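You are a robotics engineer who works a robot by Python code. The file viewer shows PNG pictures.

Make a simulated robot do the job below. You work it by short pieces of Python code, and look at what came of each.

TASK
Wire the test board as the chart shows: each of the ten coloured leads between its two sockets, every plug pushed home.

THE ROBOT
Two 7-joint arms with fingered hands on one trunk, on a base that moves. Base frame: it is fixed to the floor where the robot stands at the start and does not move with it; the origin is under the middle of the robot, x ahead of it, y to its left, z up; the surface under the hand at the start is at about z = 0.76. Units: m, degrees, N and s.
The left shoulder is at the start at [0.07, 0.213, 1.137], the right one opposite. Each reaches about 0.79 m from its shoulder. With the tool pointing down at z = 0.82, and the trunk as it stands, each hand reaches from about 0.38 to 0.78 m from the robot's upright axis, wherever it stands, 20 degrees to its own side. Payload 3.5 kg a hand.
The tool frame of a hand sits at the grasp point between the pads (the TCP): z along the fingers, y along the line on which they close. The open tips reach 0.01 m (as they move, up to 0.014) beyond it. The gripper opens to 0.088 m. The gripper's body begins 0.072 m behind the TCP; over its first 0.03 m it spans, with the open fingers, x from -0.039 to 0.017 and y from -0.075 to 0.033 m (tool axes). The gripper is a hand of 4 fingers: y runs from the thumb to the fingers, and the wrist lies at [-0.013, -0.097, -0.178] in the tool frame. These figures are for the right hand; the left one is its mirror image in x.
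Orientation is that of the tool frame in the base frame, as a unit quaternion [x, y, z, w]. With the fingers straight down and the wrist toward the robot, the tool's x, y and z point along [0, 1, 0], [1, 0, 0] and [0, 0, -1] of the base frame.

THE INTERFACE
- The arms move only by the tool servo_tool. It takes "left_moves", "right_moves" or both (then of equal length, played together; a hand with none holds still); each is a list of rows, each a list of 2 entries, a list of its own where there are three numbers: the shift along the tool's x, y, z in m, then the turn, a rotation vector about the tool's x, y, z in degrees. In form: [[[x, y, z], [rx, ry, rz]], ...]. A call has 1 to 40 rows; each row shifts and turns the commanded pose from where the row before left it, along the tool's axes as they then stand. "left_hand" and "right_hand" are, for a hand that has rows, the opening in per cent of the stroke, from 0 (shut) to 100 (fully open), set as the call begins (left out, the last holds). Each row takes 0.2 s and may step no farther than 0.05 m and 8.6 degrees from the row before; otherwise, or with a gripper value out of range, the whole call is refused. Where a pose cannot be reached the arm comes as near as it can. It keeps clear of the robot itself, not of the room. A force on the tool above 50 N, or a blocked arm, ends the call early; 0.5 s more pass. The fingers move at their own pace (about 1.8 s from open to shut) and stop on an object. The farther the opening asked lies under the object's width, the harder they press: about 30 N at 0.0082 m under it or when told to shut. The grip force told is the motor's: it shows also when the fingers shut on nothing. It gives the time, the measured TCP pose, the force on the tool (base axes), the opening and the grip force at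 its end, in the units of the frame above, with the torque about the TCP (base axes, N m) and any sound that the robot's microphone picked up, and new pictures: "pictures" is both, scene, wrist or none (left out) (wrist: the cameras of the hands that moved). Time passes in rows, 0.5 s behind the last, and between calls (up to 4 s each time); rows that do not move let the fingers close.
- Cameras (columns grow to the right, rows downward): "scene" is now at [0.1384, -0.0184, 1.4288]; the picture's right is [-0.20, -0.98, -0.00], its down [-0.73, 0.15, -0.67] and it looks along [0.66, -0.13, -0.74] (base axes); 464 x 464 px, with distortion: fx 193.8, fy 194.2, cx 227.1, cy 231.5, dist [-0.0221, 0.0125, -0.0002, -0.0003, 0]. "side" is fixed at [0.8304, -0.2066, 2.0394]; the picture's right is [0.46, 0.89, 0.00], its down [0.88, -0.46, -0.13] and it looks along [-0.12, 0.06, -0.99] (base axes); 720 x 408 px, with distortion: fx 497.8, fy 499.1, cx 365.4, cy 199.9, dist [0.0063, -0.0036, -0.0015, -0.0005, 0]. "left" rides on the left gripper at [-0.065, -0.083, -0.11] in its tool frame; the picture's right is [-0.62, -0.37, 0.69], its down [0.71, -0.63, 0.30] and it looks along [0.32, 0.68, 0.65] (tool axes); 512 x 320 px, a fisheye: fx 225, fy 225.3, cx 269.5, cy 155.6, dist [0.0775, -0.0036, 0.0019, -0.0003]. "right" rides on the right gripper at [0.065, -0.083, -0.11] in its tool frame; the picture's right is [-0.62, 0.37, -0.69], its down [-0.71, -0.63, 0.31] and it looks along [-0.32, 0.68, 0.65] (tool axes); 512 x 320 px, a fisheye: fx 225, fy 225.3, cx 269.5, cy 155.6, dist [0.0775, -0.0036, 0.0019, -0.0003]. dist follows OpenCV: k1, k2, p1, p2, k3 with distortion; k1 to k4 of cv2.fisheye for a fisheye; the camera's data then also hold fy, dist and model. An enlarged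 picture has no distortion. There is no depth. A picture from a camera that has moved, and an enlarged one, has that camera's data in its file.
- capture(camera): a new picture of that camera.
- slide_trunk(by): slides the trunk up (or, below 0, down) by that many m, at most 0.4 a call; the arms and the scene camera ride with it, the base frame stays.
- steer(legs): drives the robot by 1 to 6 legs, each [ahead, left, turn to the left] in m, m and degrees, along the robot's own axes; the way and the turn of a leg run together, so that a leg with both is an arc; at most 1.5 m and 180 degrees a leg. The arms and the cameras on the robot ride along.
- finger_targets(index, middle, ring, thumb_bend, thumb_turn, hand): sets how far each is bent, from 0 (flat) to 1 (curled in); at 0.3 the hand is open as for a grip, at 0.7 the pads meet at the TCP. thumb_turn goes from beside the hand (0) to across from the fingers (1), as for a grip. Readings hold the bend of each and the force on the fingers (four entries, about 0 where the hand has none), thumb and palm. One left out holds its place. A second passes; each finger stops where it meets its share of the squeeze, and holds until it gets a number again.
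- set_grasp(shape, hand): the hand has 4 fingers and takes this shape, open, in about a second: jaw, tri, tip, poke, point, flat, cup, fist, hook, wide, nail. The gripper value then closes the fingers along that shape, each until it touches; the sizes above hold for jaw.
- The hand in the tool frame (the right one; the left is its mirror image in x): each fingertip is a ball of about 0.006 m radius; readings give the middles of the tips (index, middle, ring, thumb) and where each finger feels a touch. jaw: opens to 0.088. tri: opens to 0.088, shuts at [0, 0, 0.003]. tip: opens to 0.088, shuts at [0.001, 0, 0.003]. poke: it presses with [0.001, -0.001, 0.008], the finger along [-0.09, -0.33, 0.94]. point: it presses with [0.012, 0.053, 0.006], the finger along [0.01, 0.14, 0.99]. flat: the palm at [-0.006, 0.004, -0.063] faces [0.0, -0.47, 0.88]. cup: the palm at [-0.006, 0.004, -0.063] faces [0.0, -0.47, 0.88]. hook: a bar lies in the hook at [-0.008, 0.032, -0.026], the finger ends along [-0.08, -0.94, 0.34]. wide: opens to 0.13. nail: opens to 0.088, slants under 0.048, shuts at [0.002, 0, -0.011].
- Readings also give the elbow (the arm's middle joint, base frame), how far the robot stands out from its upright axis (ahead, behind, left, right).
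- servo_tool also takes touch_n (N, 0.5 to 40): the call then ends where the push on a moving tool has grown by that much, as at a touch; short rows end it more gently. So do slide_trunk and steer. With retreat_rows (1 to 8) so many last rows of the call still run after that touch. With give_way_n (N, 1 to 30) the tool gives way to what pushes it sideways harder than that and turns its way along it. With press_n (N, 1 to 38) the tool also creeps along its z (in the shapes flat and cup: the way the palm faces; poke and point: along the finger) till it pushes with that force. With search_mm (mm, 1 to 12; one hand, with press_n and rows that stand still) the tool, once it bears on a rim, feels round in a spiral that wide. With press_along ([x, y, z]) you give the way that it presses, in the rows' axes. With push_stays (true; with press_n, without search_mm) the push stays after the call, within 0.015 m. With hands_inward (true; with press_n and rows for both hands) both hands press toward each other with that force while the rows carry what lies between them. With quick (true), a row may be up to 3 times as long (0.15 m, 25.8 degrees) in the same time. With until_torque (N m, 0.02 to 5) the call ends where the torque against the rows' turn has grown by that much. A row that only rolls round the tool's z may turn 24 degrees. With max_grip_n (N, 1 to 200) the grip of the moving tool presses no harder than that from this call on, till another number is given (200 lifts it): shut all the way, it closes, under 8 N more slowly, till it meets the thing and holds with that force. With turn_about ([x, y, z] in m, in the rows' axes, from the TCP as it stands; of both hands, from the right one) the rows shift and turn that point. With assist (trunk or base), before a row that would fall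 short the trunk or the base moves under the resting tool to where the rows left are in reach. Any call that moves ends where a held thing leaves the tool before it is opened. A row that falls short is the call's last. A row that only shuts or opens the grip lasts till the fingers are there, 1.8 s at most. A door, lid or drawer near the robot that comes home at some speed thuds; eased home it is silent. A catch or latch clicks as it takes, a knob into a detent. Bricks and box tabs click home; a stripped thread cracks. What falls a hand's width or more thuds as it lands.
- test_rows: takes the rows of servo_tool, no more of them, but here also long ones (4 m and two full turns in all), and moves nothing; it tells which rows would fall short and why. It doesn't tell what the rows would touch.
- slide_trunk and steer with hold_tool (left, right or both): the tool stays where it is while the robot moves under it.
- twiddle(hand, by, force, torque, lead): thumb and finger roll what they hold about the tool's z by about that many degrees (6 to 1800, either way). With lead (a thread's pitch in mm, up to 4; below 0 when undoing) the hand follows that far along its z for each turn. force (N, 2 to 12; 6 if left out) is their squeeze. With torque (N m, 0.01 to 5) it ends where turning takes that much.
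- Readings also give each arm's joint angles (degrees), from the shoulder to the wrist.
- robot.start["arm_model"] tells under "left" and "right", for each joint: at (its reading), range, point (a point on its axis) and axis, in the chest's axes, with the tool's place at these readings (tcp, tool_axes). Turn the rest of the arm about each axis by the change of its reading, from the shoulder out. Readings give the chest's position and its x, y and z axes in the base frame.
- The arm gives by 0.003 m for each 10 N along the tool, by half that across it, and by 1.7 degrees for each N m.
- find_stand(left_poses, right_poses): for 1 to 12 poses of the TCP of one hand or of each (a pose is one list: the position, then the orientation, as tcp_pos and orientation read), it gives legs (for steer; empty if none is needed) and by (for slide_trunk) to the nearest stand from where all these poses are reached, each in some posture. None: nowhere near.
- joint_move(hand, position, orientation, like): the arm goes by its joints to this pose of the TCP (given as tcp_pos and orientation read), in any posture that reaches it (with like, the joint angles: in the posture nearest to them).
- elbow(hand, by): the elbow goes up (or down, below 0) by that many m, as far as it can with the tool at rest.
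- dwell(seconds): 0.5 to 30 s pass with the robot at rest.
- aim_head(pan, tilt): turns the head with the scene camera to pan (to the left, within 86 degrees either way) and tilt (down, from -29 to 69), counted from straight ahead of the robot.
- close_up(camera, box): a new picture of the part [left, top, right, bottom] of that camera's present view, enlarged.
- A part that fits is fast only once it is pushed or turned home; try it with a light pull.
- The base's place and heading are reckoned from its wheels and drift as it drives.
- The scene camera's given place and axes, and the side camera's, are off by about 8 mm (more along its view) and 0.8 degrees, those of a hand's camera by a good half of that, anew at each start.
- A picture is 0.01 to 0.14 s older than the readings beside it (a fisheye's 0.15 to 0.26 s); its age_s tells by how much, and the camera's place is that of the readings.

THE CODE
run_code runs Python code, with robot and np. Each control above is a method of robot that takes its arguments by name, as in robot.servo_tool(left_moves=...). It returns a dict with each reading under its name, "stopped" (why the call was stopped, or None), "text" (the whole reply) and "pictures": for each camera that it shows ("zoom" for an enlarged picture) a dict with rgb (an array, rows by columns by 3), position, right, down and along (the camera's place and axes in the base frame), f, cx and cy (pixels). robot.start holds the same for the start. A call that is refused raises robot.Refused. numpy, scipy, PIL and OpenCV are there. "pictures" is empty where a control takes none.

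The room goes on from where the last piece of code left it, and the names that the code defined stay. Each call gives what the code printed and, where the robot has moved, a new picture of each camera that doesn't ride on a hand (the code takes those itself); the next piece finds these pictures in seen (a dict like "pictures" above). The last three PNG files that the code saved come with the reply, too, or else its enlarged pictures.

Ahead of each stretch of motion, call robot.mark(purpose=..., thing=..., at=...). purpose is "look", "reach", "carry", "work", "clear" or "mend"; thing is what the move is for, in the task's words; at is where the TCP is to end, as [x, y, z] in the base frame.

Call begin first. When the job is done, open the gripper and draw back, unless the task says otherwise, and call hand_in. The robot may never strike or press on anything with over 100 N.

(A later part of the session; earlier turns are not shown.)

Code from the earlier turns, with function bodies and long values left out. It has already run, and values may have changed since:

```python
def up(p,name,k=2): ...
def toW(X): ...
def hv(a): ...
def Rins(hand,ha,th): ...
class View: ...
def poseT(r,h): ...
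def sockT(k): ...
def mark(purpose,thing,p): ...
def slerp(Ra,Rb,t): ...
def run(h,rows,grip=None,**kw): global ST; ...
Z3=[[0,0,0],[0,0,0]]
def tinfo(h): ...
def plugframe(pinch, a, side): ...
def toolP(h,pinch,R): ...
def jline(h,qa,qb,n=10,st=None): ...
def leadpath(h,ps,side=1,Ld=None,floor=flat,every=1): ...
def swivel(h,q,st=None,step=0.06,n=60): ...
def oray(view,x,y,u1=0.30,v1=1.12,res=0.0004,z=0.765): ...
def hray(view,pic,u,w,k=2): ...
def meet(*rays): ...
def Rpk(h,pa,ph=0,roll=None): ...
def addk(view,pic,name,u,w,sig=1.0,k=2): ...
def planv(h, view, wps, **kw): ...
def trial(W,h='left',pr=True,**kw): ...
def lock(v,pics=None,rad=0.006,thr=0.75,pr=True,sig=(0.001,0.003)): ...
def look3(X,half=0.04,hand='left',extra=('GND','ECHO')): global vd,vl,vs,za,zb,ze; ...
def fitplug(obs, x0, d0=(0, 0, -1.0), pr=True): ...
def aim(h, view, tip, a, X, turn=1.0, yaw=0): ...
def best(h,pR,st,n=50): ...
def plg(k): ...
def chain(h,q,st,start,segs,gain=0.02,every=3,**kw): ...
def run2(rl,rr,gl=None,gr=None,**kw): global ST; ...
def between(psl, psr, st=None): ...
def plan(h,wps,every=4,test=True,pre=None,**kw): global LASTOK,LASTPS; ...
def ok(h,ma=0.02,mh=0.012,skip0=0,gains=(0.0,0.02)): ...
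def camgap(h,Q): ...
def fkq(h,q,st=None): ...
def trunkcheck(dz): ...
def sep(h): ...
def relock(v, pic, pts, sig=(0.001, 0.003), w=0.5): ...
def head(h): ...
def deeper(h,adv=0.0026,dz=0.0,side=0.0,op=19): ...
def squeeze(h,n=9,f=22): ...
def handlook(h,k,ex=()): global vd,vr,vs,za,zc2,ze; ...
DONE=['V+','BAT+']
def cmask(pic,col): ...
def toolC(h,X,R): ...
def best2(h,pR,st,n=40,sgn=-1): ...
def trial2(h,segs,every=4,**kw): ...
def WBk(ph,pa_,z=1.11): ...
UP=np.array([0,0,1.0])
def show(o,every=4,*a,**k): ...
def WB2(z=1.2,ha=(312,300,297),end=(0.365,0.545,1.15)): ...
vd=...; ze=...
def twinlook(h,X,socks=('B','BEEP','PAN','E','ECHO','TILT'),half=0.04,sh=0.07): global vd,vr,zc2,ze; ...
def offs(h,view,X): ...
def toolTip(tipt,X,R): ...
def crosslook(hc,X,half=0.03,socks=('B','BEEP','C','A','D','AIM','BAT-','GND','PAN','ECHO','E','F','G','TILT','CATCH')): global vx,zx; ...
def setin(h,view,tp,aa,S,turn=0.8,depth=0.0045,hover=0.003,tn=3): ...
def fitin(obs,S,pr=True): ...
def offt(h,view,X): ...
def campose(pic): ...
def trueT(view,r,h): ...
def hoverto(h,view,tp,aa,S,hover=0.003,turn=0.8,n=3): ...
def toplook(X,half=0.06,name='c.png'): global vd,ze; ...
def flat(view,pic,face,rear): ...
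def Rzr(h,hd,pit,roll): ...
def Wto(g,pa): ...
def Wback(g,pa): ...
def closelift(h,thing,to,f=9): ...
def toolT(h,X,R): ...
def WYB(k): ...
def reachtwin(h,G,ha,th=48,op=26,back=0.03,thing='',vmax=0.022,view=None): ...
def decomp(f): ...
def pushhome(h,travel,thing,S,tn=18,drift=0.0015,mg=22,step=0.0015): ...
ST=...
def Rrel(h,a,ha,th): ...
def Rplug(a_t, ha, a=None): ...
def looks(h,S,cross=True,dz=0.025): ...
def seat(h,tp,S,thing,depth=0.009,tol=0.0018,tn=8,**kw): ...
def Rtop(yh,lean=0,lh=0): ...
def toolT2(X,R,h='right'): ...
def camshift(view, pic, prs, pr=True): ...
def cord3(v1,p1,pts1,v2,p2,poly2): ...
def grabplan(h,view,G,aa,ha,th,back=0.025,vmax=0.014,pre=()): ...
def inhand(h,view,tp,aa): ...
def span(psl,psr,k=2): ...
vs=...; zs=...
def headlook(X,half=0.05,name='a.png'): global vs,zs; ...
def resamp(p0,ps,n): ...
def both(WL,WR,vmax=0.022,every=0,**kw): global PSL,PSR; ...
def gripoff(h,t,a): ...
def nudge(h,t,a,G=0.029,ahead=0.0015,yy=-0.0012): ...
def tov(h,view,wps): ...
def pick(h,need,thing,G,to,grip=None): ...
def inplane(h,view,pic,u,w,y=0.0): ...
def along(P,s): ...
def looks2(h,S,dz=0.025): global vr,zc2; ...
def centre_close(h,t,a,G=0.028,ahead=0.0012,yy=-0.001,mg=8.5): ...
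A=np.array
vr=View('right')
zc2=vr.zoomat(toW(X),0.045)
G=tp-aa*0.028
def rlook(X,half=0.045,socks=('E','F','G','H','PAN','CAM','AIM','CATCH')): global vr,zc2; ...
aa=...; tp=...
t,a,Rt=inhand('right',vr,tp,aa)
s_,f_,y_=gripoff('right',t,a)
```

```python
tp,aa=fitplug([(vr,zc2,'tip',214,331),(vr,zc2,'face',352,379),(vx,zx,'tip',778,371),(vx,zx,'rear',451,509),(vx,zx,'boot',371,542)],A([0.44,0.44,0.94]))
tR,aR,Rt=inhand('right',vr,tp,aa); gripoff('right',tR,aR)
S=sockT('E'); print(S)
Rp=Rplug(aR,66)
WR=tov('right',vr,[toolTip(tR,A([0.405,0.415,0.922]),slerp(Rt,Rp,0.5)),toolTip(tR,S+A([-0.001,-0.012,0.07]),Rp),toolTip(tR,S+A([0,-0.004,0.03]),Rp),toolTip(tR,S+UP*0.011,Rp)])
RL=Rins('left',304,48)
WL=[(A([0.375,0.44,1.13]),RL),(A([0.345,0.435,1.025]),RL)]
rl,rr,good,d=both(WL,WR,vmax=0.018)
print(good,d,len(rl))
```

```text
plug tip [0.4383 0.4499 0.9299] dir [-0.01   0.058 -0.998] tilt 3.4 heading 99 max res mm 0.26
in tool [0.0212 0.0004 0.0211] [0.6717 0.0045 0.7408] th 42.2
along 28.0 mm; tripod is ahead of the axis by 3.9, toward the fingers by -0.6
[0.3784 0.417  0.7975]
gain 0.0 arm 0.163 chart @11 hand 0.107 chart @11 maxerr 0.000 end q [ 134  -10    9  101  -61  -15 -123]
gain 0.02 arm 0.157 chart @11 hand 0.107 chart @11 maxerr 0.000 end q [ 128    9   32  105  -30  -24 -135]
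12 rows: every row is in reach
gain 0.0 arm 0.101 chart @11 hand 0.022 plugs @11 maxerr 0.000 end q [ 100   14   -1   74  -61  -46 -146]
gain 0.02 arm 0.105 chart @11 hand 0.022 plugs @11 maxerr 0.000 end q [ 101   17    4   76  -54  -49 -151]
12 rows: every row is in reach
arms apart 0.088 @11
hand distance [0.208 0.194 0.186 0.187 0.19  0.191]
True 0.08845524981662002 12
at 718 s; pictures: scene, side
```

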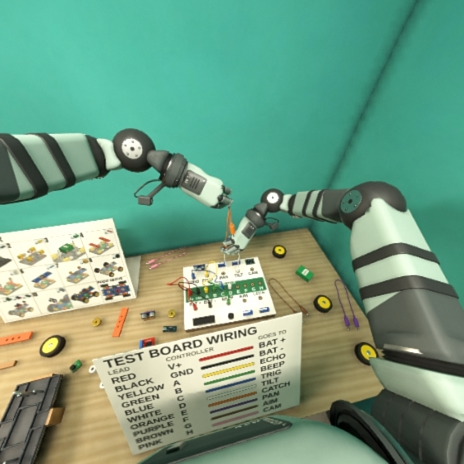

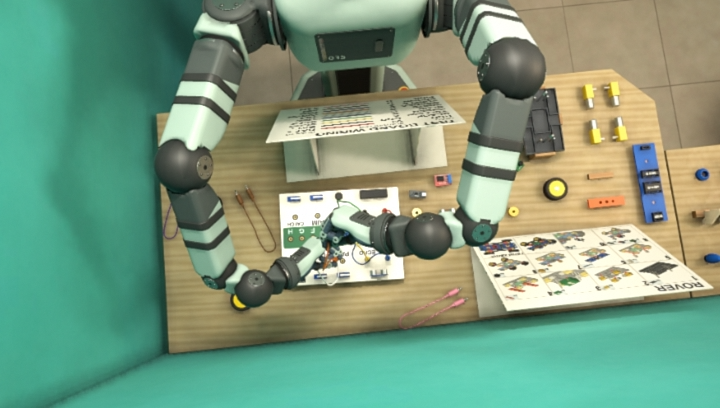

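```python
mark('carry','orange plug to E',WR[-1][0])
run2(rl+[Z3]*2,rr+[Z3]*2)
print(ST['stopped']); tinfo('right')
looks('right',S)
```

```text
left stop: None T [0.3441 0.4353 1.0254] F [-0.3894  0.1685  0.    ] w 0.0 grip 7.0 q [ 135  -10    9  102  -61  -14 -123] el [0.21 0.69 1.36] zc 1.1734
    {'left_mean force': [0.01, 0.17, 0.13], 'right_mean force': [0.02, -0.02, -0.26], 'right_touch': [[0.0067, 0.0054, 0.0046], [-0.0049, 0.0056, 0.0021], None, [0.0009, -0.0045, 0.0034]], "left joints allow a turn about the tool's z of": [20.0, -180.0], "right joints allow a turn about the tool's z of": [180.0, -40.0]}
right stop: None T [0.38   0.4133 0.838 ] F [ 0.9453 -0.4861 -0.3   ] w 0.0034 grip 8.6 q [ 101   14   -2   75  -62  -45 -146] el [0.27 0.25 1.2 ] zc 1.1734
    {'left_mean force': [0.01, 0.17, 0.13], 'right_mean force': [0.02, -0.02, -0.26], 'right_touch': [[0.0067, 0.0054, 0.0046], [-0.0049, 0.0056, 0.0021], None, [0.0009, -0.0045, 0.0034]], "left joints allow a turn about the tool's z of": [20.0, -180.0], "right joints allow a turn about the tool's z of": [180.0, -40.0]}
None
  pinch [0.3814 0.4156 0.835 ] ff [4.5, 4.8, 0.0, 0.0, 8.9, 0.0] tips [0.008, 0.0096, 0.0034] [0.0005, -0.0089, 0.0032] touch [[0.0067, 0.0054, 0.0046], [-0.0049, 0.0056, 0.0021], None, [0.0009, -0.0045, 0.0034]] depth [0.0079, -0.0017, None, 0.0031]
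right locked on ['F'] err mm 0.00 d [1.  0.4 0.8] [ 0.06 -0.04 -0.05]
side locked on ['CATCH', 'PAN', 'CAM'] err mm 0.06 d [0.  0.  0.1] [-0.   -0.01  0.  ]
left locked on ['E', 'G'] err mm 0.03 d [-0.6 -0.7  0.5] [-0.13  0.08 -0.06]
at 722 s; pictures: scene, side, b.png, c.png, a.png
```

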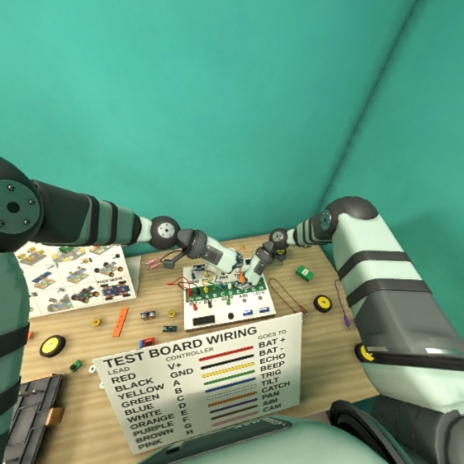

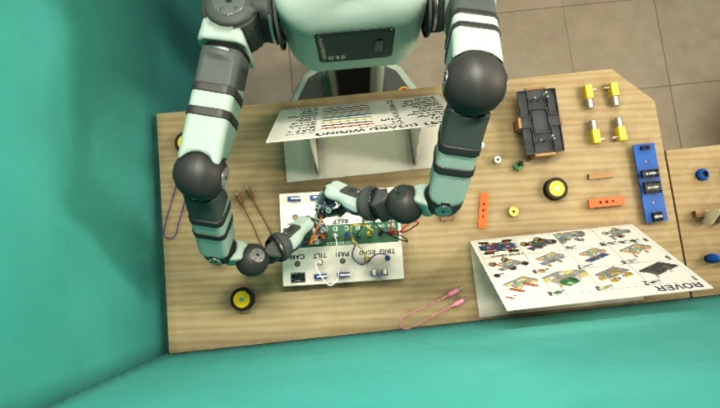

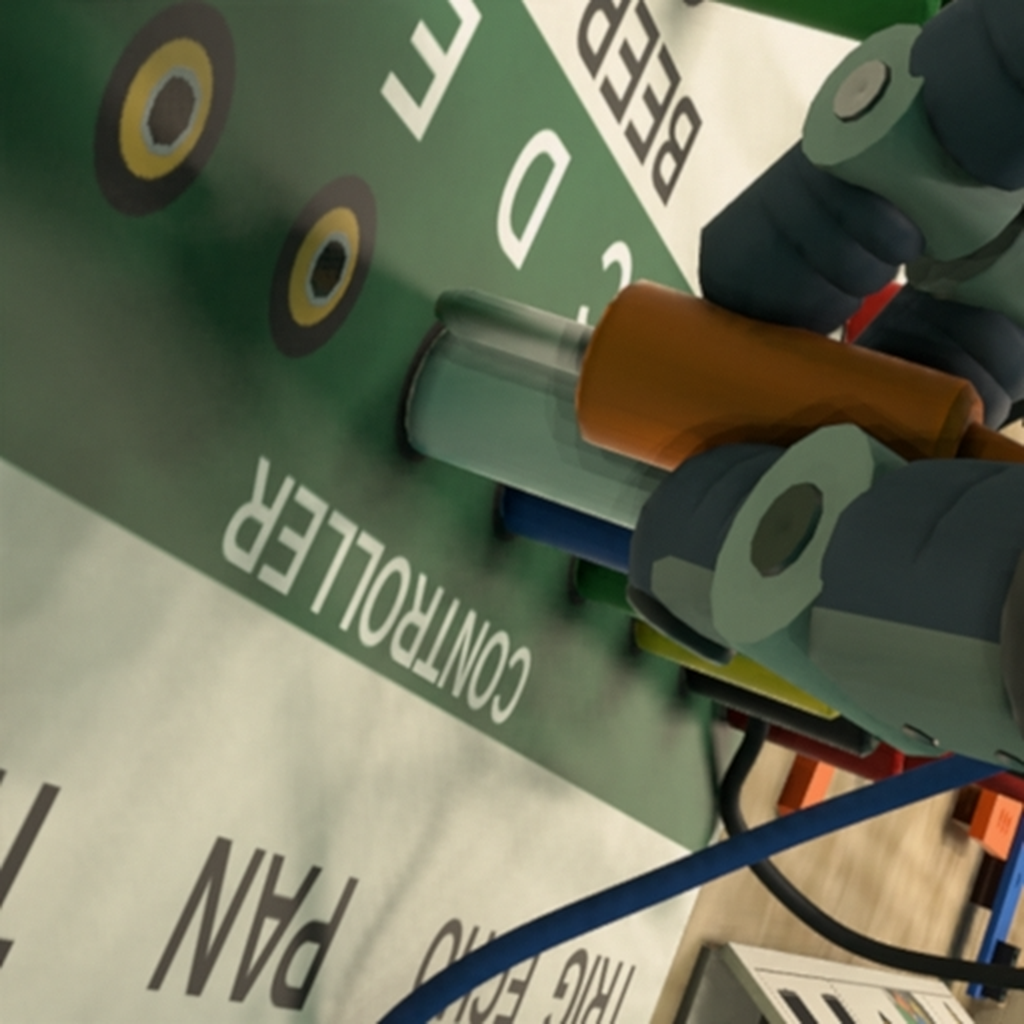

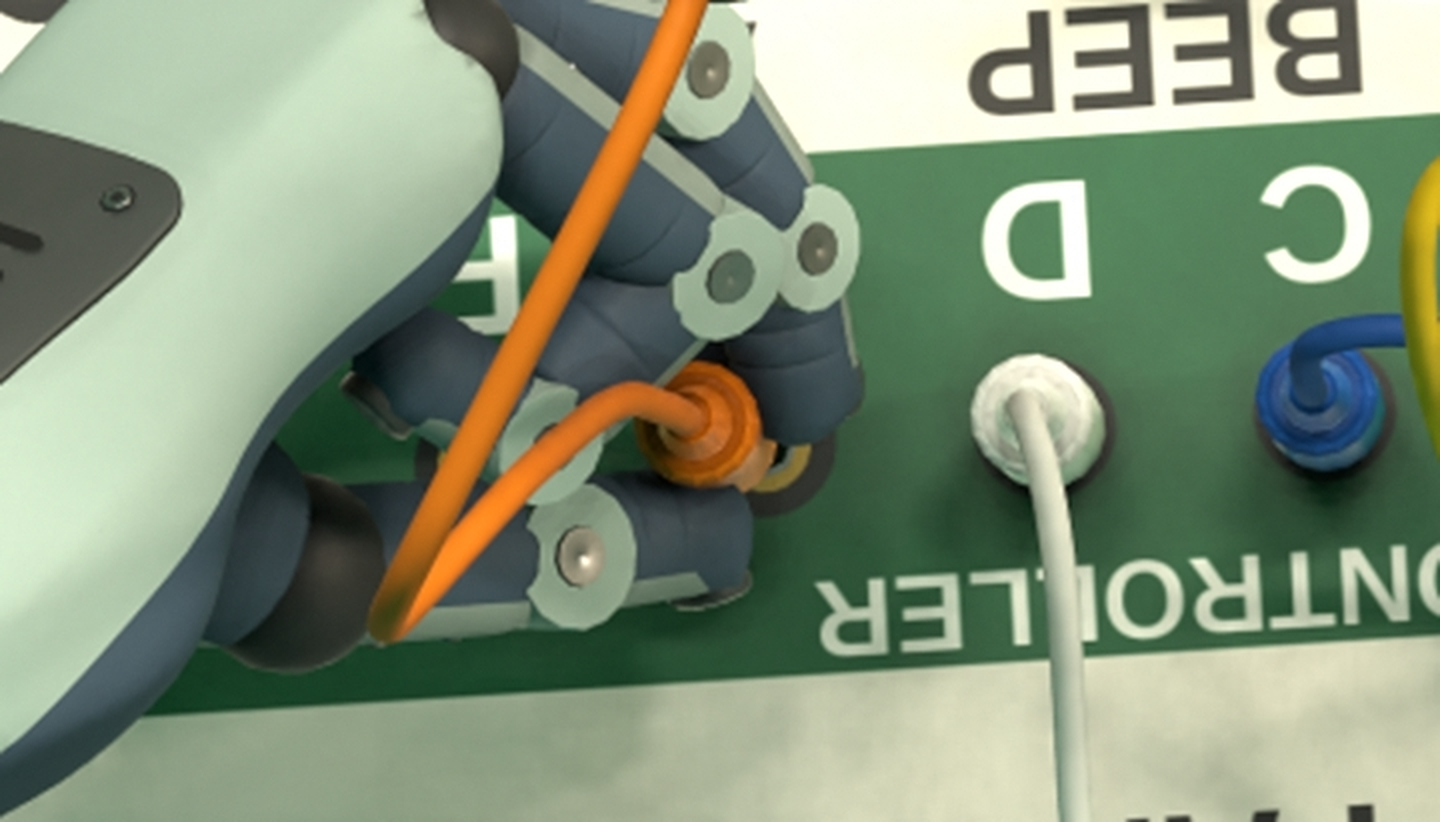

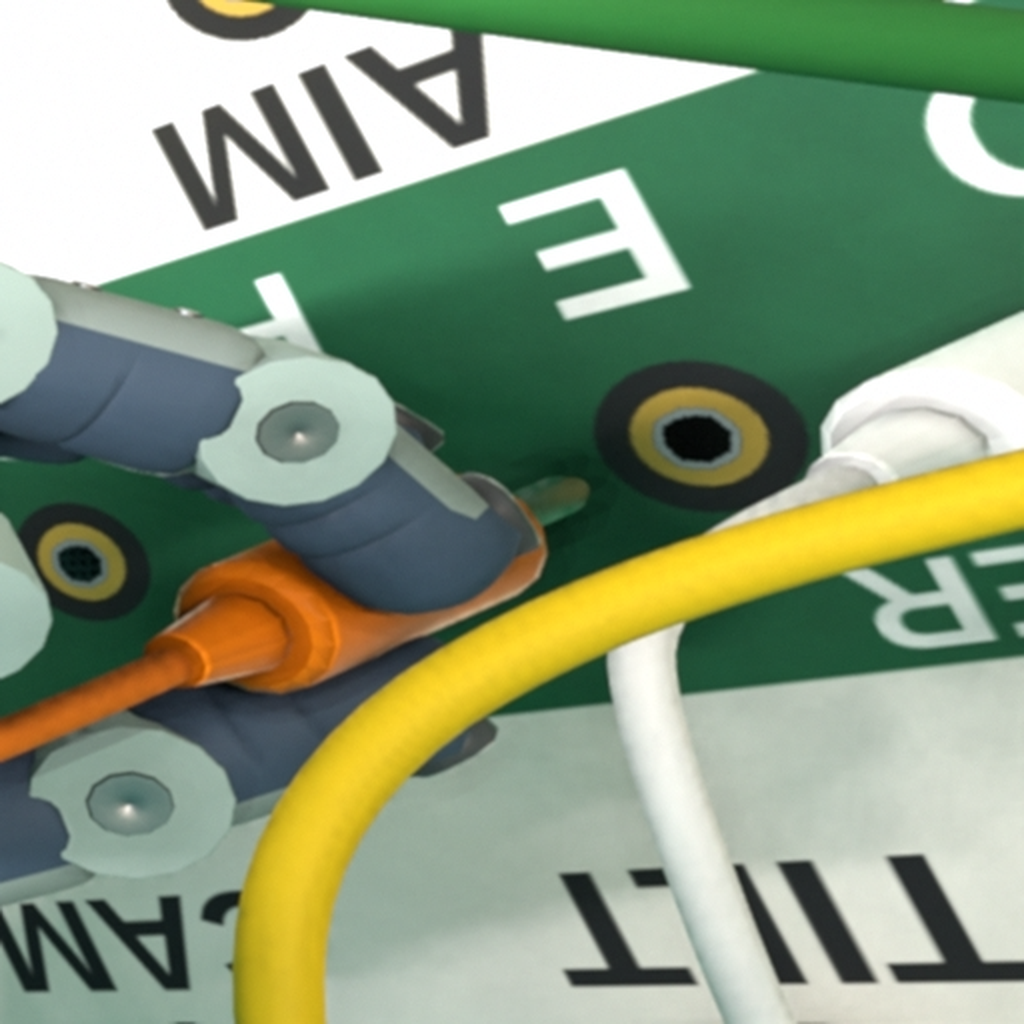

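```python
relock(vr,zc2,{'E':(323,267),'F':(165,108)})
tp,aa=fitplug([(vr,zc2,'tip',436,305),(vr,zc2,'face',608,361),(vd,ze,'rear',699,425),(vx,zx,'tip',587,487),(vx,zx,'rear',260,627),(vx,zx,'boot',177,662)],S+UP*0.01)
print((tp-S)*1000)
```

```text
relock right [1.2 1.1 0.7] [ 0.02 -0.02 -0.01] {'E': [-0.2, -0.6], 'F': [0.3, 0.2]}
plug tip [0.3789 0.415  0.8084] dir [ 0.002  0.012 -1.   ] tilt 0.7 heading 79 max res mm 0.39
[ 0.4858 -2.0539 10.9288]
at 722 s; pictures: none, as the robot has not moved
```

```python
run('right',hoverto('right',vr,tp,aa,S,hover=0.003)+[Z3]*2)
print(ST['stopped'])
rlook(S+UP*0.02,0.04); crosslook('left',S+UP*0.018,0.035)
```

```text
move [-0.4  2.3 -7.9]
right stop: None T [0.3784 0.417  0.8303] F [ 0.5248  1.3909 -0.7   ] w 0.0034 grip 9.0 q [  99   14   -2   74  -62  -45 -146] el [0.27 0.25 1.19] zc 1.1734
    {'left_mean force': [0.3, -0.19, -0.21], 'right_mean force': [0.39, -0.22, -0.07], 'right_touch': [[0.0057, 0.0055, 0.0049], [-0.005, 0.0048, 0.0022], None, [0.0009, -0.0054, 0.003]], "right joints allow a turn about the tool's z of": [180.0, -40.0]}
None
right locked on ['G', 'H', 'CAM', 'AIM', 'CATCH', 'F'] err mm 0.04 d [1.4 1.8 0.3] [-0.03  0.18 -0.09]
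left locked on ['E'] err mm 0.01 d [-0.6 -0.8  0.5] [-0.15  0.08 -0.04]
at 723 s; pictures: scene, side, b.png, a.png
```

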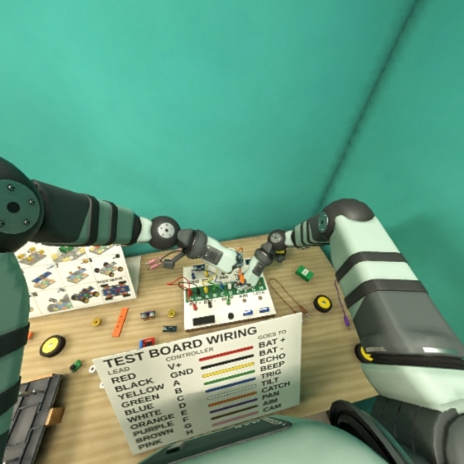

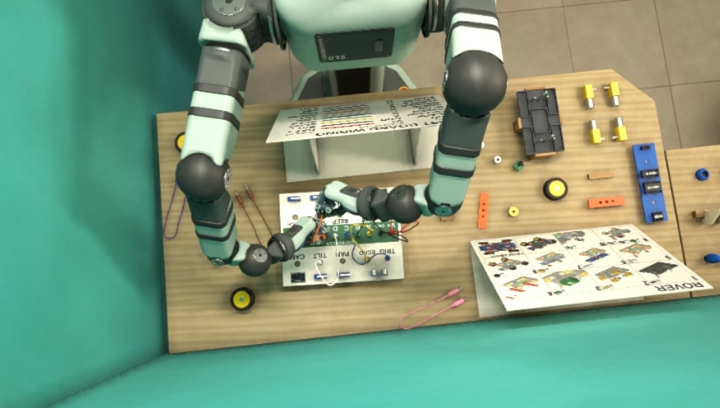

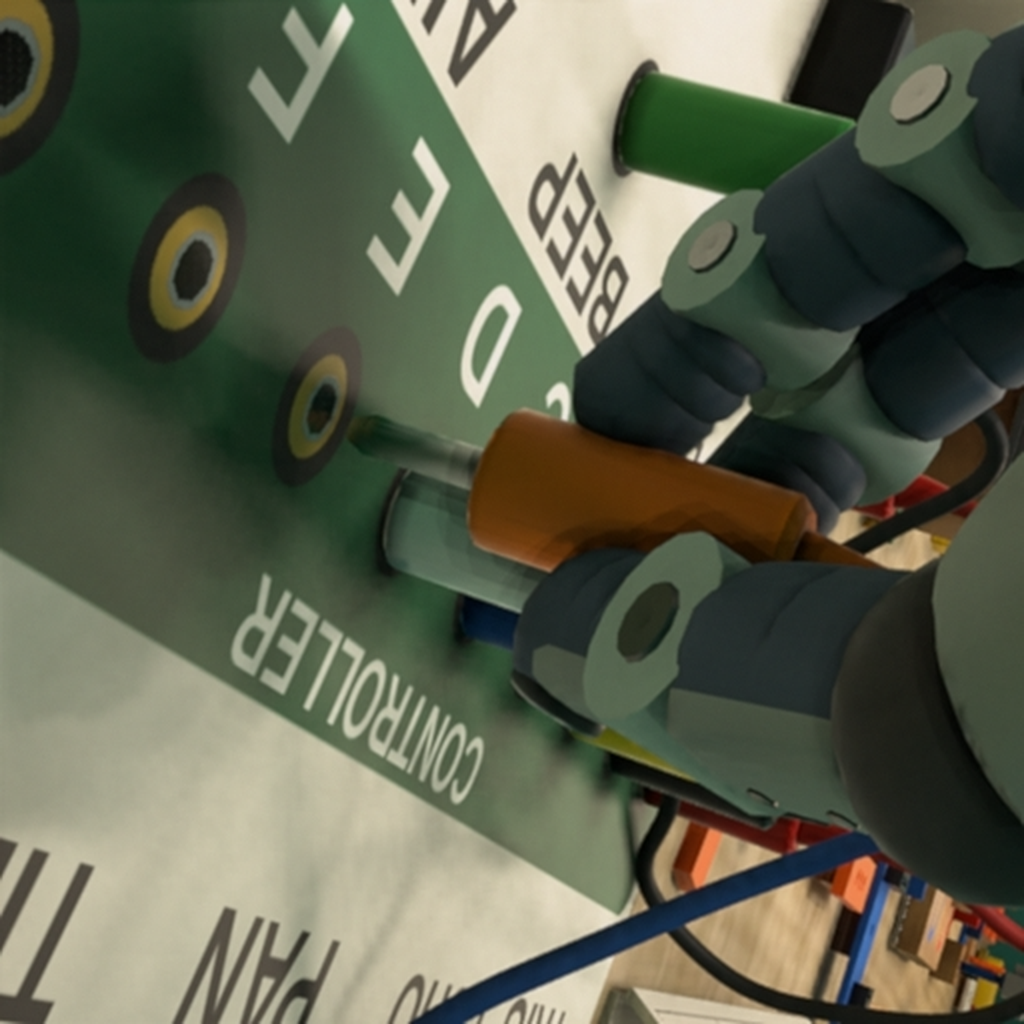

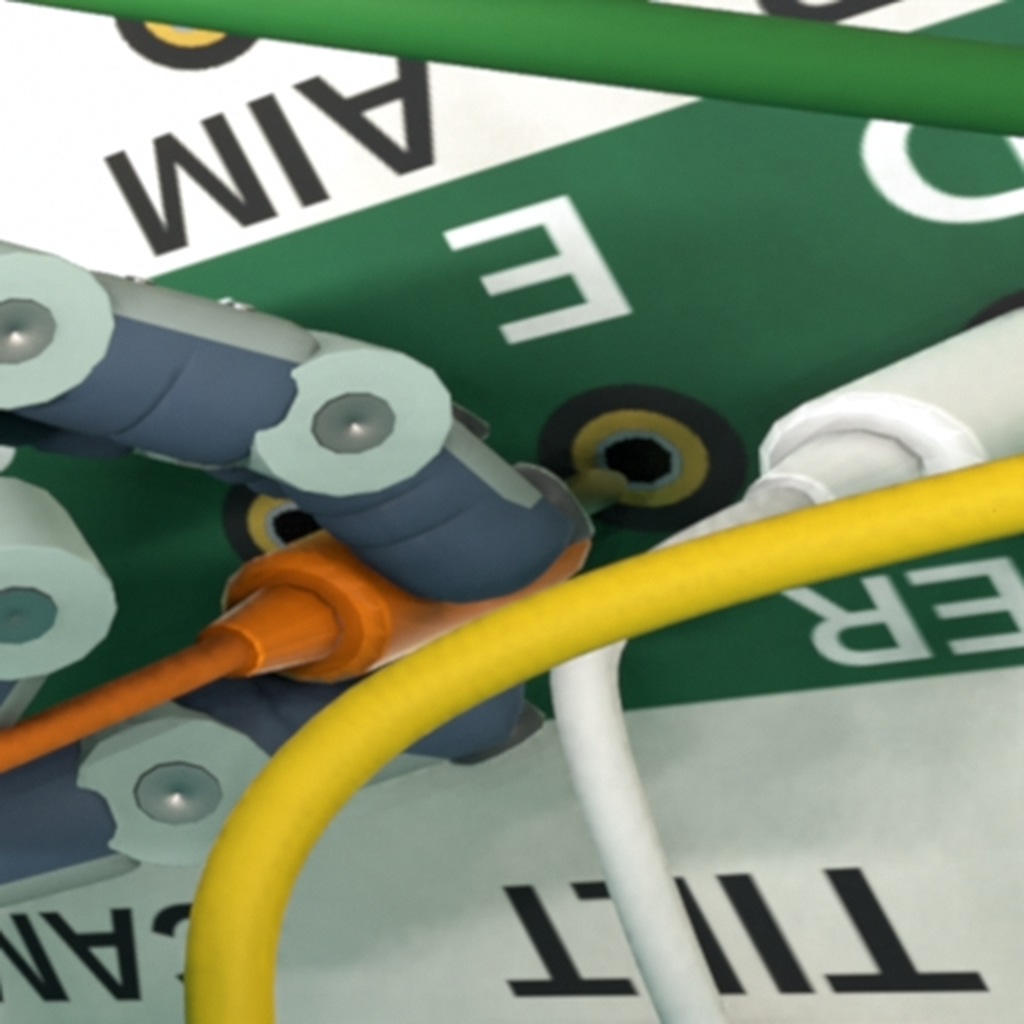

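```python
relock(vr,zc2,{'E':(317,406)})
tp,aa=fitplug([(vr,zc2,'tip',349,430),(vr,zc2,'face',497,478),(vx,zx,'tip',625,481),(vx,zx,'rear',309,614),(vx,zx,'boot',230,648)],S+UP*0.003)
if seat('right',tp,S,'orange plug into E',depth=0.010,tol=0.0022):
    print(ST['stopped'], ST.get('heard'))
    vr=View('right'); zc2=vr.zoomat(toW(S+UP*0.015),0.035); up(zc2,'b.png',2)
```

```text
relock right [1.3 1.7 0.2] [ 0.02  0.1  -0.09] {'E': [1.3, 0.0]}
plug tip [0.3796 0.4174 0.8011] dir [ 0.009  0.006 -1.   ] tilt 0.6 heading 36 max res mm 0.25
offset mm [-1.2 -0.4 -3.6]
right stop: None T [0.3786 0.4168 0.818 ] F [0.0755 0.3526 4.3   ] w 0.0034 grip 8.4 q [  97   13   -2   72  -62  -45 -146] el [0.27 0.25 1.18] zc 1.1743
    {'right_touch': [[0.0062, 0.0063, 0.0034], [-0.0046, 0.0052, 0.0019], None, [-0.0001, -0.005, 0.0021]], "right joints allow a turn about the tool's z of": [190.0, -40.0]}
  pinch [0.38   0.4191 0.815 ] ff [4.8, 5.5, 0.1, 0.0, 9.6, 0.1] tips [0.0078, 0.0089, 0.0034] [0.0005, -0.0089, 0.0032] touch [[0.0062, 0.0063, 0.0034], [-0.0046, 0.0052, 0.0019], None, [-0.0001, -0.005, 0.0021]] depth [0.0067, -0.0016, None, 0.0015]
None None
at 725 s; pictures: scene, side, b.png
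```

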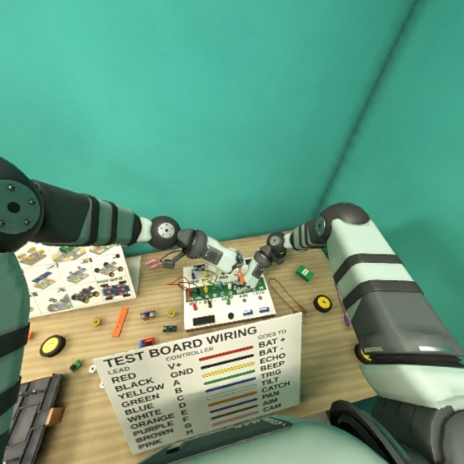

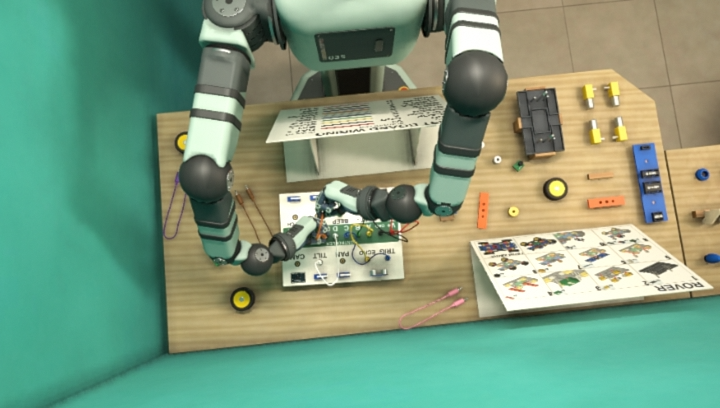

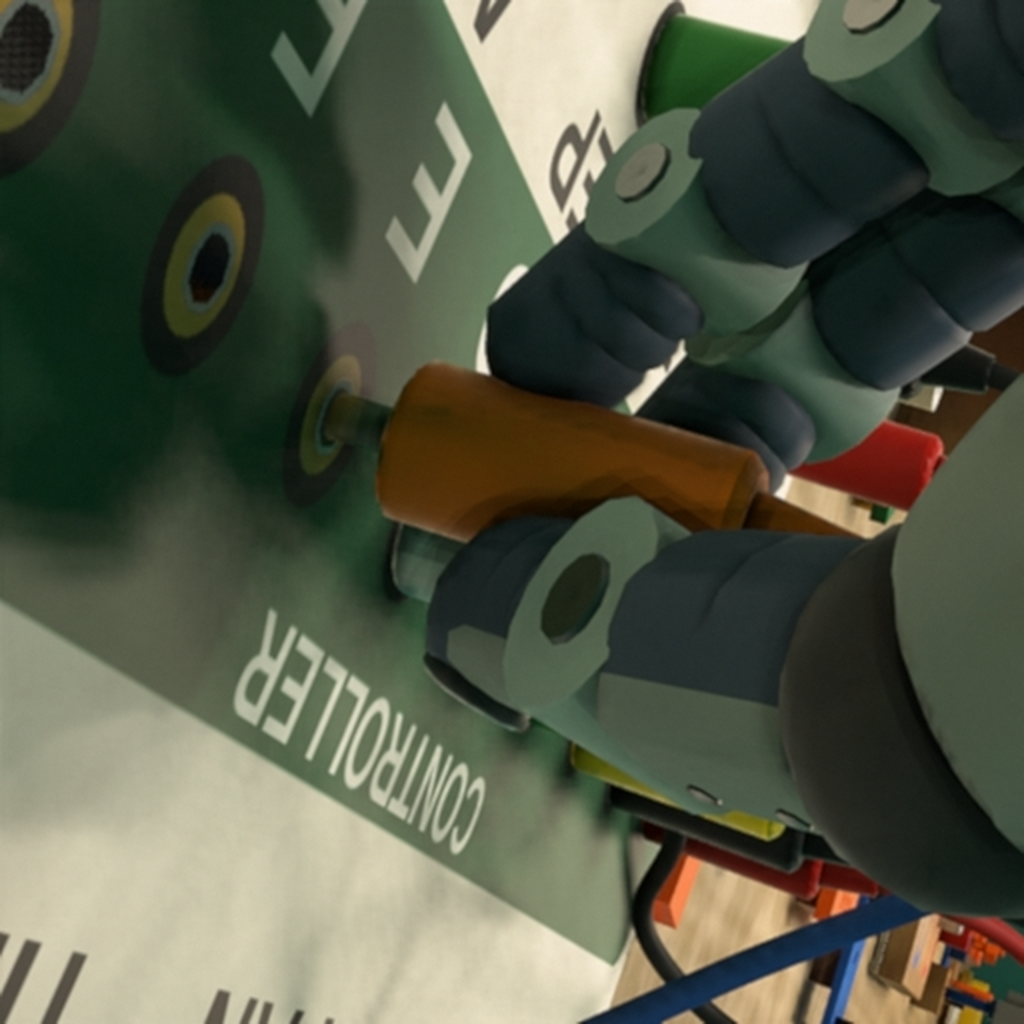

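```python
pushhome('right',0.011,'orange plug home in E',S,tn=13,drift=0.0,mg=14)
print(ST['stopped'])
vr=View('right'); zc2=vr.zoomat(toW(S+UP*0.012),0.035); up(zc2,'c.png',2)
X=A([0.35,0.425,0.95])
headlook(X,0.07,'b.png'); crosslook('left',X,0.05)
```

```text
right stop: None T [0.3774 0.4172 0.8114] F [-1.5943  0.767  10.1   ] w 0.0036 grip 14.0 q [  96   14   -1   70  -62  -45 -146] el [0.27 0.25 1.18] zc 1.1745
    {'right_touch': [[0.0067, 0.0062, 0.0037], [-0.0049, 0.0038, 0.0008], None, [-0.0014, -0.0053, 0.0025]], "right joints allow a turn about the tool's z of": [190.0, -40.0], 'heard': 'snap'}
HEARD snap
  pinch [0.3787 0.4195 0.8084] ff [10.2, 8.1, 0.1, 0.0, 14.6, 0.1] tips [0.007, 0.0097, 0.0029] [-0.0025, -0.0082, 0.0035] touch [[0.0067, 0.0062, 0.0037], [-0.0049, 0.0038, 0.0008], None, [-0.0014, -0.0053, 0.0025]] depth [0.0073, -0.0026, None, 0.0009]
None
scene locked on ['AIM', 'CATCH', 'H'] err mm 0.16 d [-0.1 -0.1  0. ] [-0.03  0.03  0.07]
left locked on ['H', 'CATCH'] err mm 0.04 d [ 0.2 -0.9  0.6] [-0.19  0.    0.05]
at 727 s; pictures: scene, side, c.png, b.png, a.png
```

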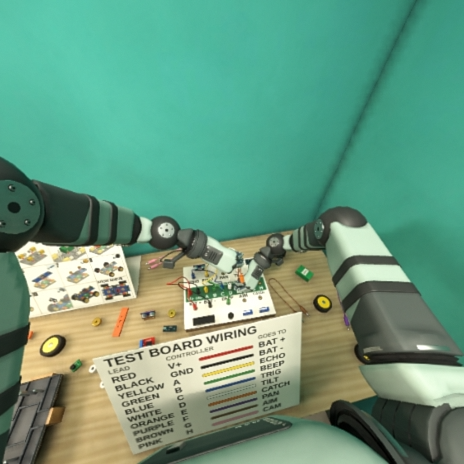

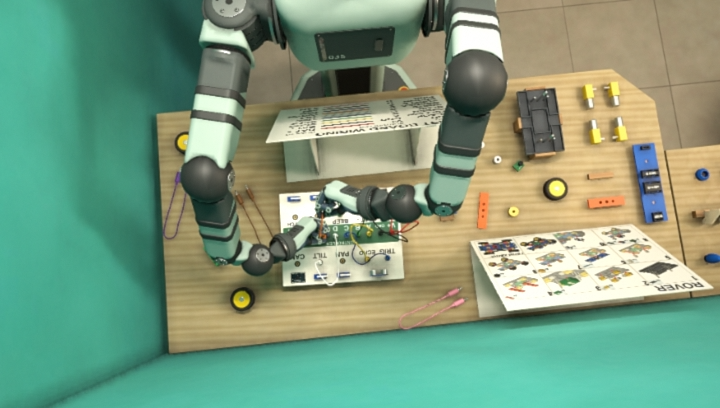

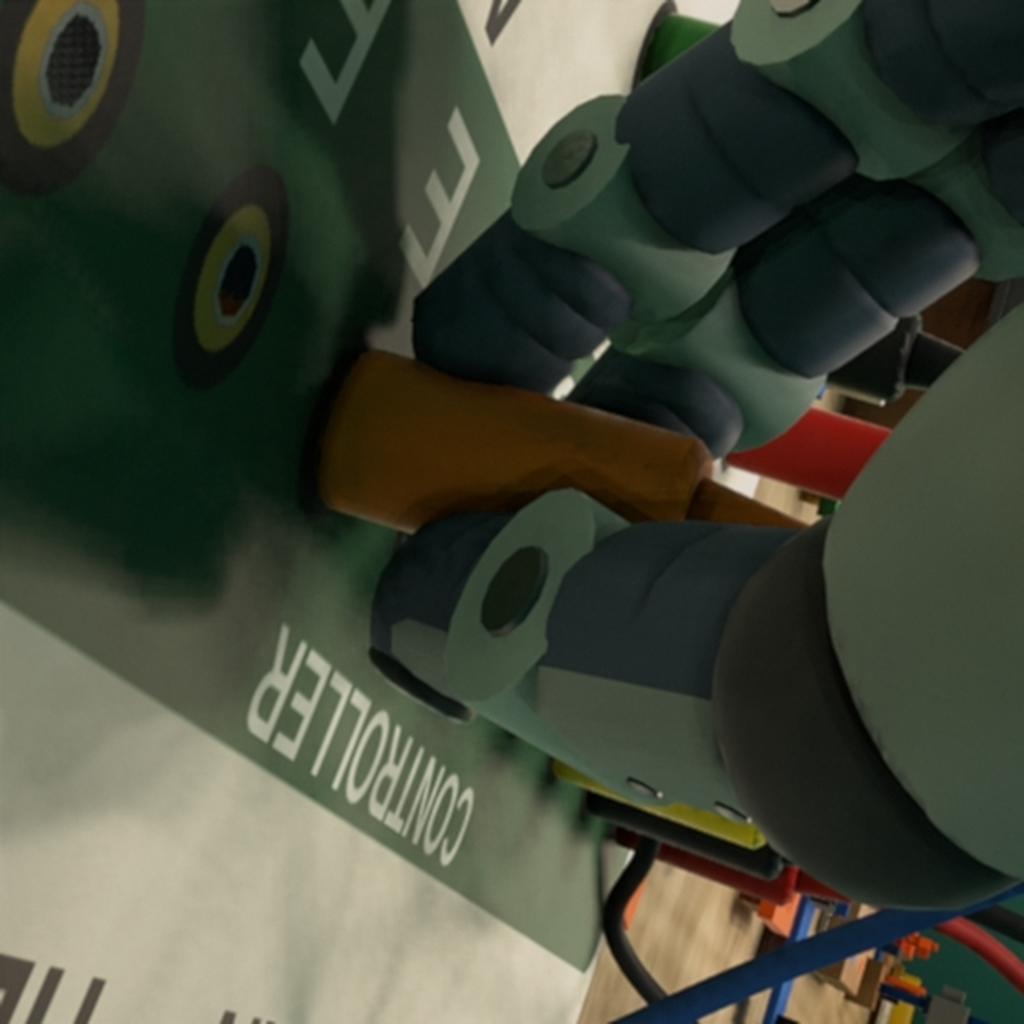

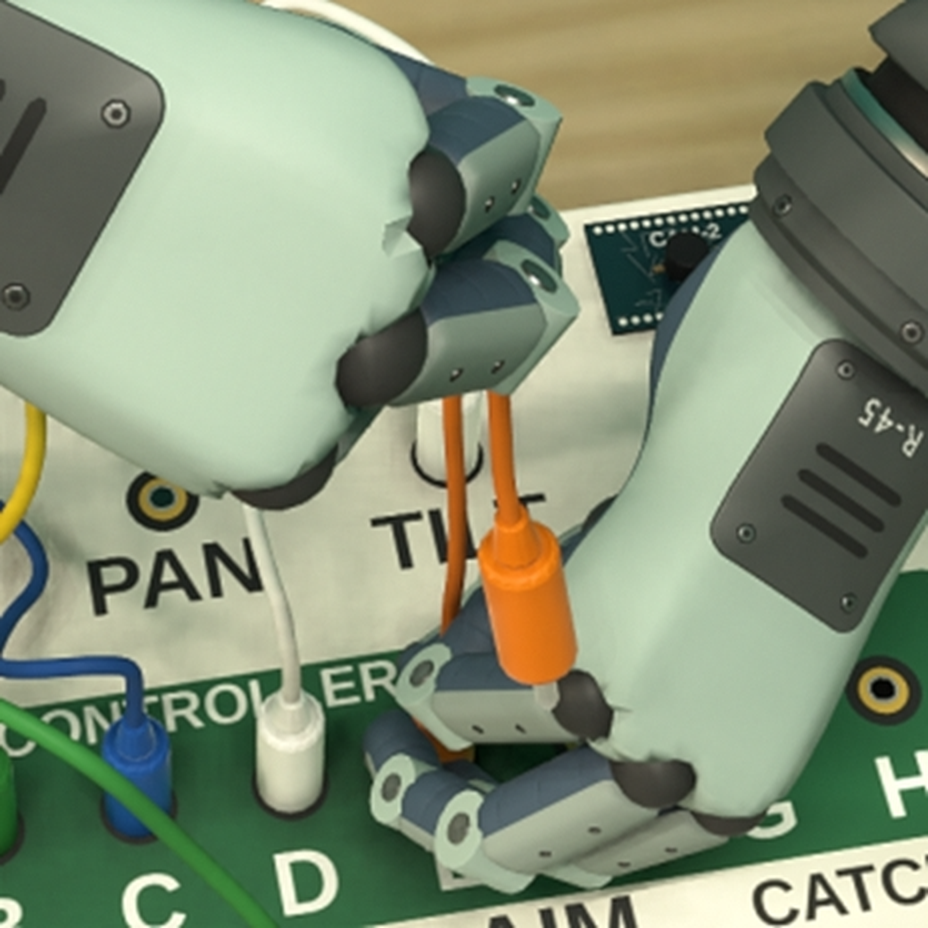

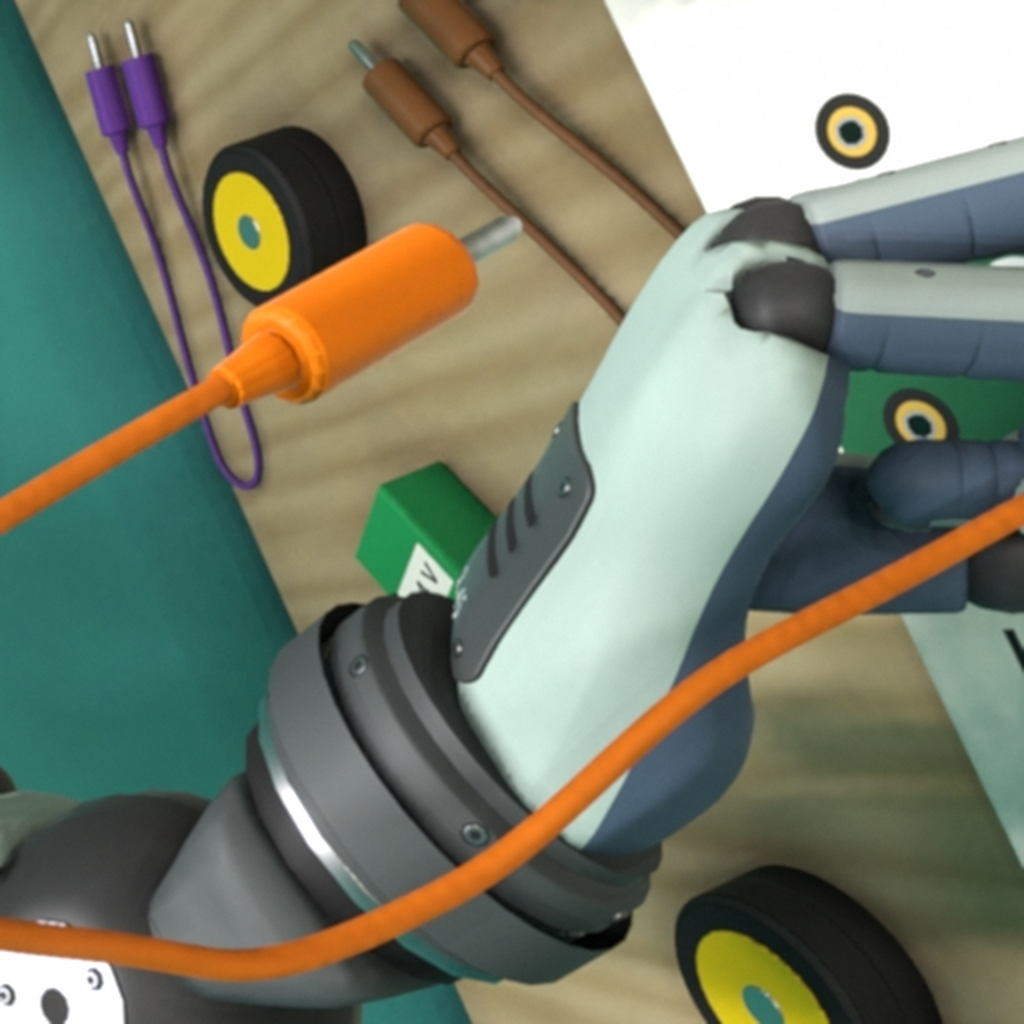

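```python
DONE.append('E')
tp,aa=fitplug([(vs,zs,'tip',546,707),(vs,zs,'rear',519,549),(vs,zs,'boot',511,516),(vx,zx,'tip',520,224),(vx,zx,'rear',284,353),(vx,zx,'boot',229,386)],A([0.345,0.41,0.93]))
P=cord3(vx,zx,[(1020,510),(850,600),(700,690),(550,820),(400,915),(250,963),(20,935)],vs,zs,[(447,640),(455,570),(456,480),(452,400),(450,300),(450,150)])
G=tp-aa*0.028
p,R=poseT(ST,'right'); b=-hv(head('right'))
pre=[(p+UP*0.0035,R),(p+UP*0.0035,R)]
Rg,n=Rrel('right',aa,64,48)
vr=View('right')
W=[(p+b*0.028+UP*0.012,R),(A([G[0]-0.012,G[1]-0.05,0.885]),slerp(R,Rg,0.6)),toolT('right',G-n*0.042+UP*0.0,Rg),toolT('right',G-n*0.018+UP*0.001,Rg)]
rows=plan('right',W,vmax=0.02,pre=pre,every=2)
good=ok('right',skip0=4); between([],LASTPS)
```

```text
plug tip [0.3242 0.419  0.9238] dir [-0.143 -0.123 -0.982] tilt 10.9 heading -139 max res mm 0.52
(1020, 510) [455. 545.] [0.3776 0.4178 0.8779] 0.2
(850, 600) [455. 451.] [0.3789 0.4188 0.9061] 0.1
(700, 690) [451. 364.] [0.3809 0.4199 0.9299] 0.0
(550, 820) [450. 250.] [0.3868 0.4197 0.9535] 0.1
(400, 915) [450. 162.] [0.3891 0.42   0.9743] 0.1
(250, 963) [450. 150.] [0.3837 0.4227 0.9912] 6.6
(20, 935) [450. 150.] [0.3703 0.4271 1.0131] 8.8
gain 0.0 arm 0.088 plugs @1 hand -0.001 plugs @0 maxerr 0.000 end q [ 125   11  -12  101  -67  -47 -141]
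   0 [0.377 0.417 0.815] q [  96   14    1   70  -59  -47 -147] e 0.000 arm 0.088 plugs hand -0.001 plugs self 0.09
   2 [0.376 0.413 0.816] q [  96   16    2   72  -57  -48 -149] e 0.000 arm 0.089 plugs hand 0.003 plugs self 0.09
   4 [0.36  0.387 0.829] q [ 101   18   -2   78  -58  -47 -153] e 0.000 arm 0.108 chart hand 0.026 plugs self 0.10
   6 [0.333 0.376 0.855] q [ 108   17   -8   89  -59  -46 -155] e 0.000 arm 0.126 chart hand 0.042 partsN self 0.10
   8 [0.316 0.372 0.889] q [ 116   17  -11   97  -58  -47 -155] e 0.000 arm 0.141 chart hand 0.065 plugs self 0.09
   10 [0.312 0.375 0.928] q [ 123   18  -10  102  -56  -50 -152] e 0.000 arm 0.156 chart hand 0.068 gus self 0.09
   12 [0.311 0.387 0.961] q [ 129   19   -7  105  -53  -52 -149] e 0.000 arm 0.161 chart hand 0.064 gus self 0.09
   14 [0.32  0.404 0.958] q [ 127   19   -3  103  -50  -51 -148] e 0.000 arm 0.160 chart hand 0.069 gus self 0.09
   14 [0.32  0.404 0.958] q [ 127   19   -3  103  -50  -51 -148] e 0.000 arm 0.160 chart hand 0.069 gus self 0.09
gain 0.02 arm 0.088 plugs @0 hand -0.001 plugs @0 maxerr 0.000 end q [ 127   19   -3  103  -50  -51 -148]
15 rows: every row is in reach
arms apart 0.023 @14
at 727 s; pictures: scene, side
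```

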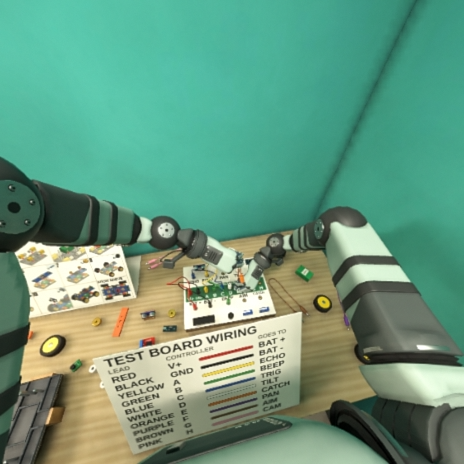

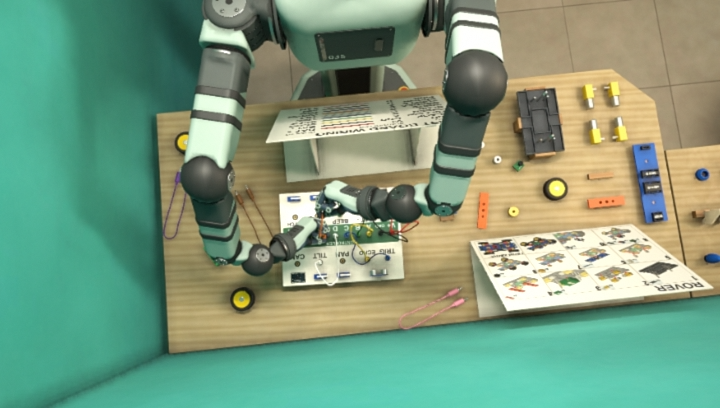

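```python
for ha,th in ((64,48),(64,54),(56,54),(50,54),(72,54)):
    Rg,n=Rrel('right',aa,ha,th)
    W=[(p+b*0.028+UP*0.012,R),(A([G[0]-0.012,G[1]-0.05,0.885]),slerp(R,Rg,0.6)),toolT('right',G-n*0.042,Rg),toolT('right',G+n*0.003,Rg)]
    rows=plan('right',W,vmax=0.02,pre=pre,every=0,test=False)
    print(ha,th); between([],LASTPS)
```

```text
gain 0.0 arm 0.088 plugs @1 hand -0.001 plugs @0 maxerr 0.000 end q [ 123   10   -9   99  -66  -45 -139]
gain 0.02 arm 0.088 plugs @0 hand -0.001 plugs @0 maxerr 0.000 end q [ 125   19    1  101  -48  -50 -146]
64 48
arms apart 0.008 @15
gain 0.0 arm 0.088 plugs @1 hand -0.001 plugs @0 maxerr 0.000 end q [ 122   13  -10   99  -68  -44 -144]
gain 0.02 arm 0.088 plugs @0 hand -0.001 plugs @0 maxerr 0.000 end q [ 124   21    0  102  -52  -49 -150]
64 54
arms apart 0.016 @15
gain 0.0 arm 0.088 plugs @1 hand -0.001 plugs @0 maxerr 0.000 end q [ 125   11  -13  107  -66  -35 -145]
gain 0.02 arm 0.088 plugs @0 hand -0.001 plugs @0 maxerr 0.000 end q [ 127   20   -3  109  -50  -39 -151]
56 54
arms apart 0.014 @16
gain 0.0 arm 0.088 plugs @1 hand -0.001 plugs @0 maxerr 0.000 end q [ 127   10  -14  112  -64  -28 -146]
gain 0.02 arm 0.088 plugs @0 hand -0.001 plugs @0 maxerr 0.000 end q [ 130   20   -5  113  -49  -32 -151]
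50 54
arms apart 0.013 @16
gain 0.0 arm 0.088 plugs @1 hand -0.001 plugs @0 maxerr 0.000 end q [ 118   14   -5   92  -71  -53 -141]
gain 0.02 arm 0.088 plugs @0 hand -0.001 plugs @0 maxerr 0.000 end q [ 120   22    4   95  -53  -58 -149]
72 54
arms apart 0.016 @15
at 727 s; pictures: none, as the robot has not moved
```

```python
Rg,n=Rrel('right',aa,64,54)
W=[(p+b*0.028+UP*0.012,R),(A([G[0]-0.010,G[1]-0.052,0.885]),slerp(R,Rg,0.6)),toolT('right',G-n*0.042-UP*0.006,Rg),toolT('right',G-n*0.02,Rg)]
rows=plan('right',W,vmax=0.02,pre=pre,every=0)
if ok('right',skip0=4) and between([],LASTPS)>0.012:
    mark('clear','orange plug in E',W[0][0])
    run('right',rows[:5],23)
    if not ST['stopped']:
        mark('reach','orange twin plug',G)
        run('right',rows[5:]+[Z3]*2,27)
        print(ST['stopped'])
        rlook(G,0.04); crosslook('left',G,0.035); headlook(G,0.05,'c.png')
```

```text
gain 0.0 arm 0.088 plugs @1 hand -0.001 plugs @0 maxerr 0.000 end q [ 123   14  -13  101  -69  -45 -146]
gain 0.02 arm 0.088 plugs @0 hand -0.001 plugs @0 maxerr 0.000 end q [ 126   22   -4  104  -54  -50 -152]
15 rows: every row is in reach
arms apart 0.028 @14
right stop: None T [0.3592 0.3851 0.8228] F [-0.0387 -0.4455  0.    ] w 0.0216 grip 0.2 q [ 100   15   -7   77  -64  -44 -150] el [0.27 0.24 1.2 ] zc 1.1741
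    {"right joints allow a turn about the tool's z of": [190.0, -30.0]}
right stop: None T [0.3163 0.4042 0.9528] F [-0.8736 -0.2383 -0.5   ] w 0.0234 grip 0.1 q [ 123   13  -15  103  -69  -44 -148] el [0.23 0.24 1.31] zc 1.182
    {'left_mean force': [0.2, -0.13, -0.35], 'right_mean force': [-0.09, 0.02, 0.0], "right joints allow a turn about the tool's z of": [150.0, -30.0]}
None
right locked on ['F', 'G', 'PAN', 'AIM', 'CATCH'] err mm 0.07 d [2.3 0.6 0.3] [ 0.01  0.09 -0.04]
left locked on ['G', 'H'] err mm 0.04 d [-0.1 -0.4  0.2] [-0.05  0.01 -0.03]
scene locked on ['AIM', 'CATCH', 'G'] err mm 0.05 d [-0.1 -0.   0.1] [-0.01  0.02  0.  ]
at 731 s; pictures: scene, side, b.png, a.png, c.png
```

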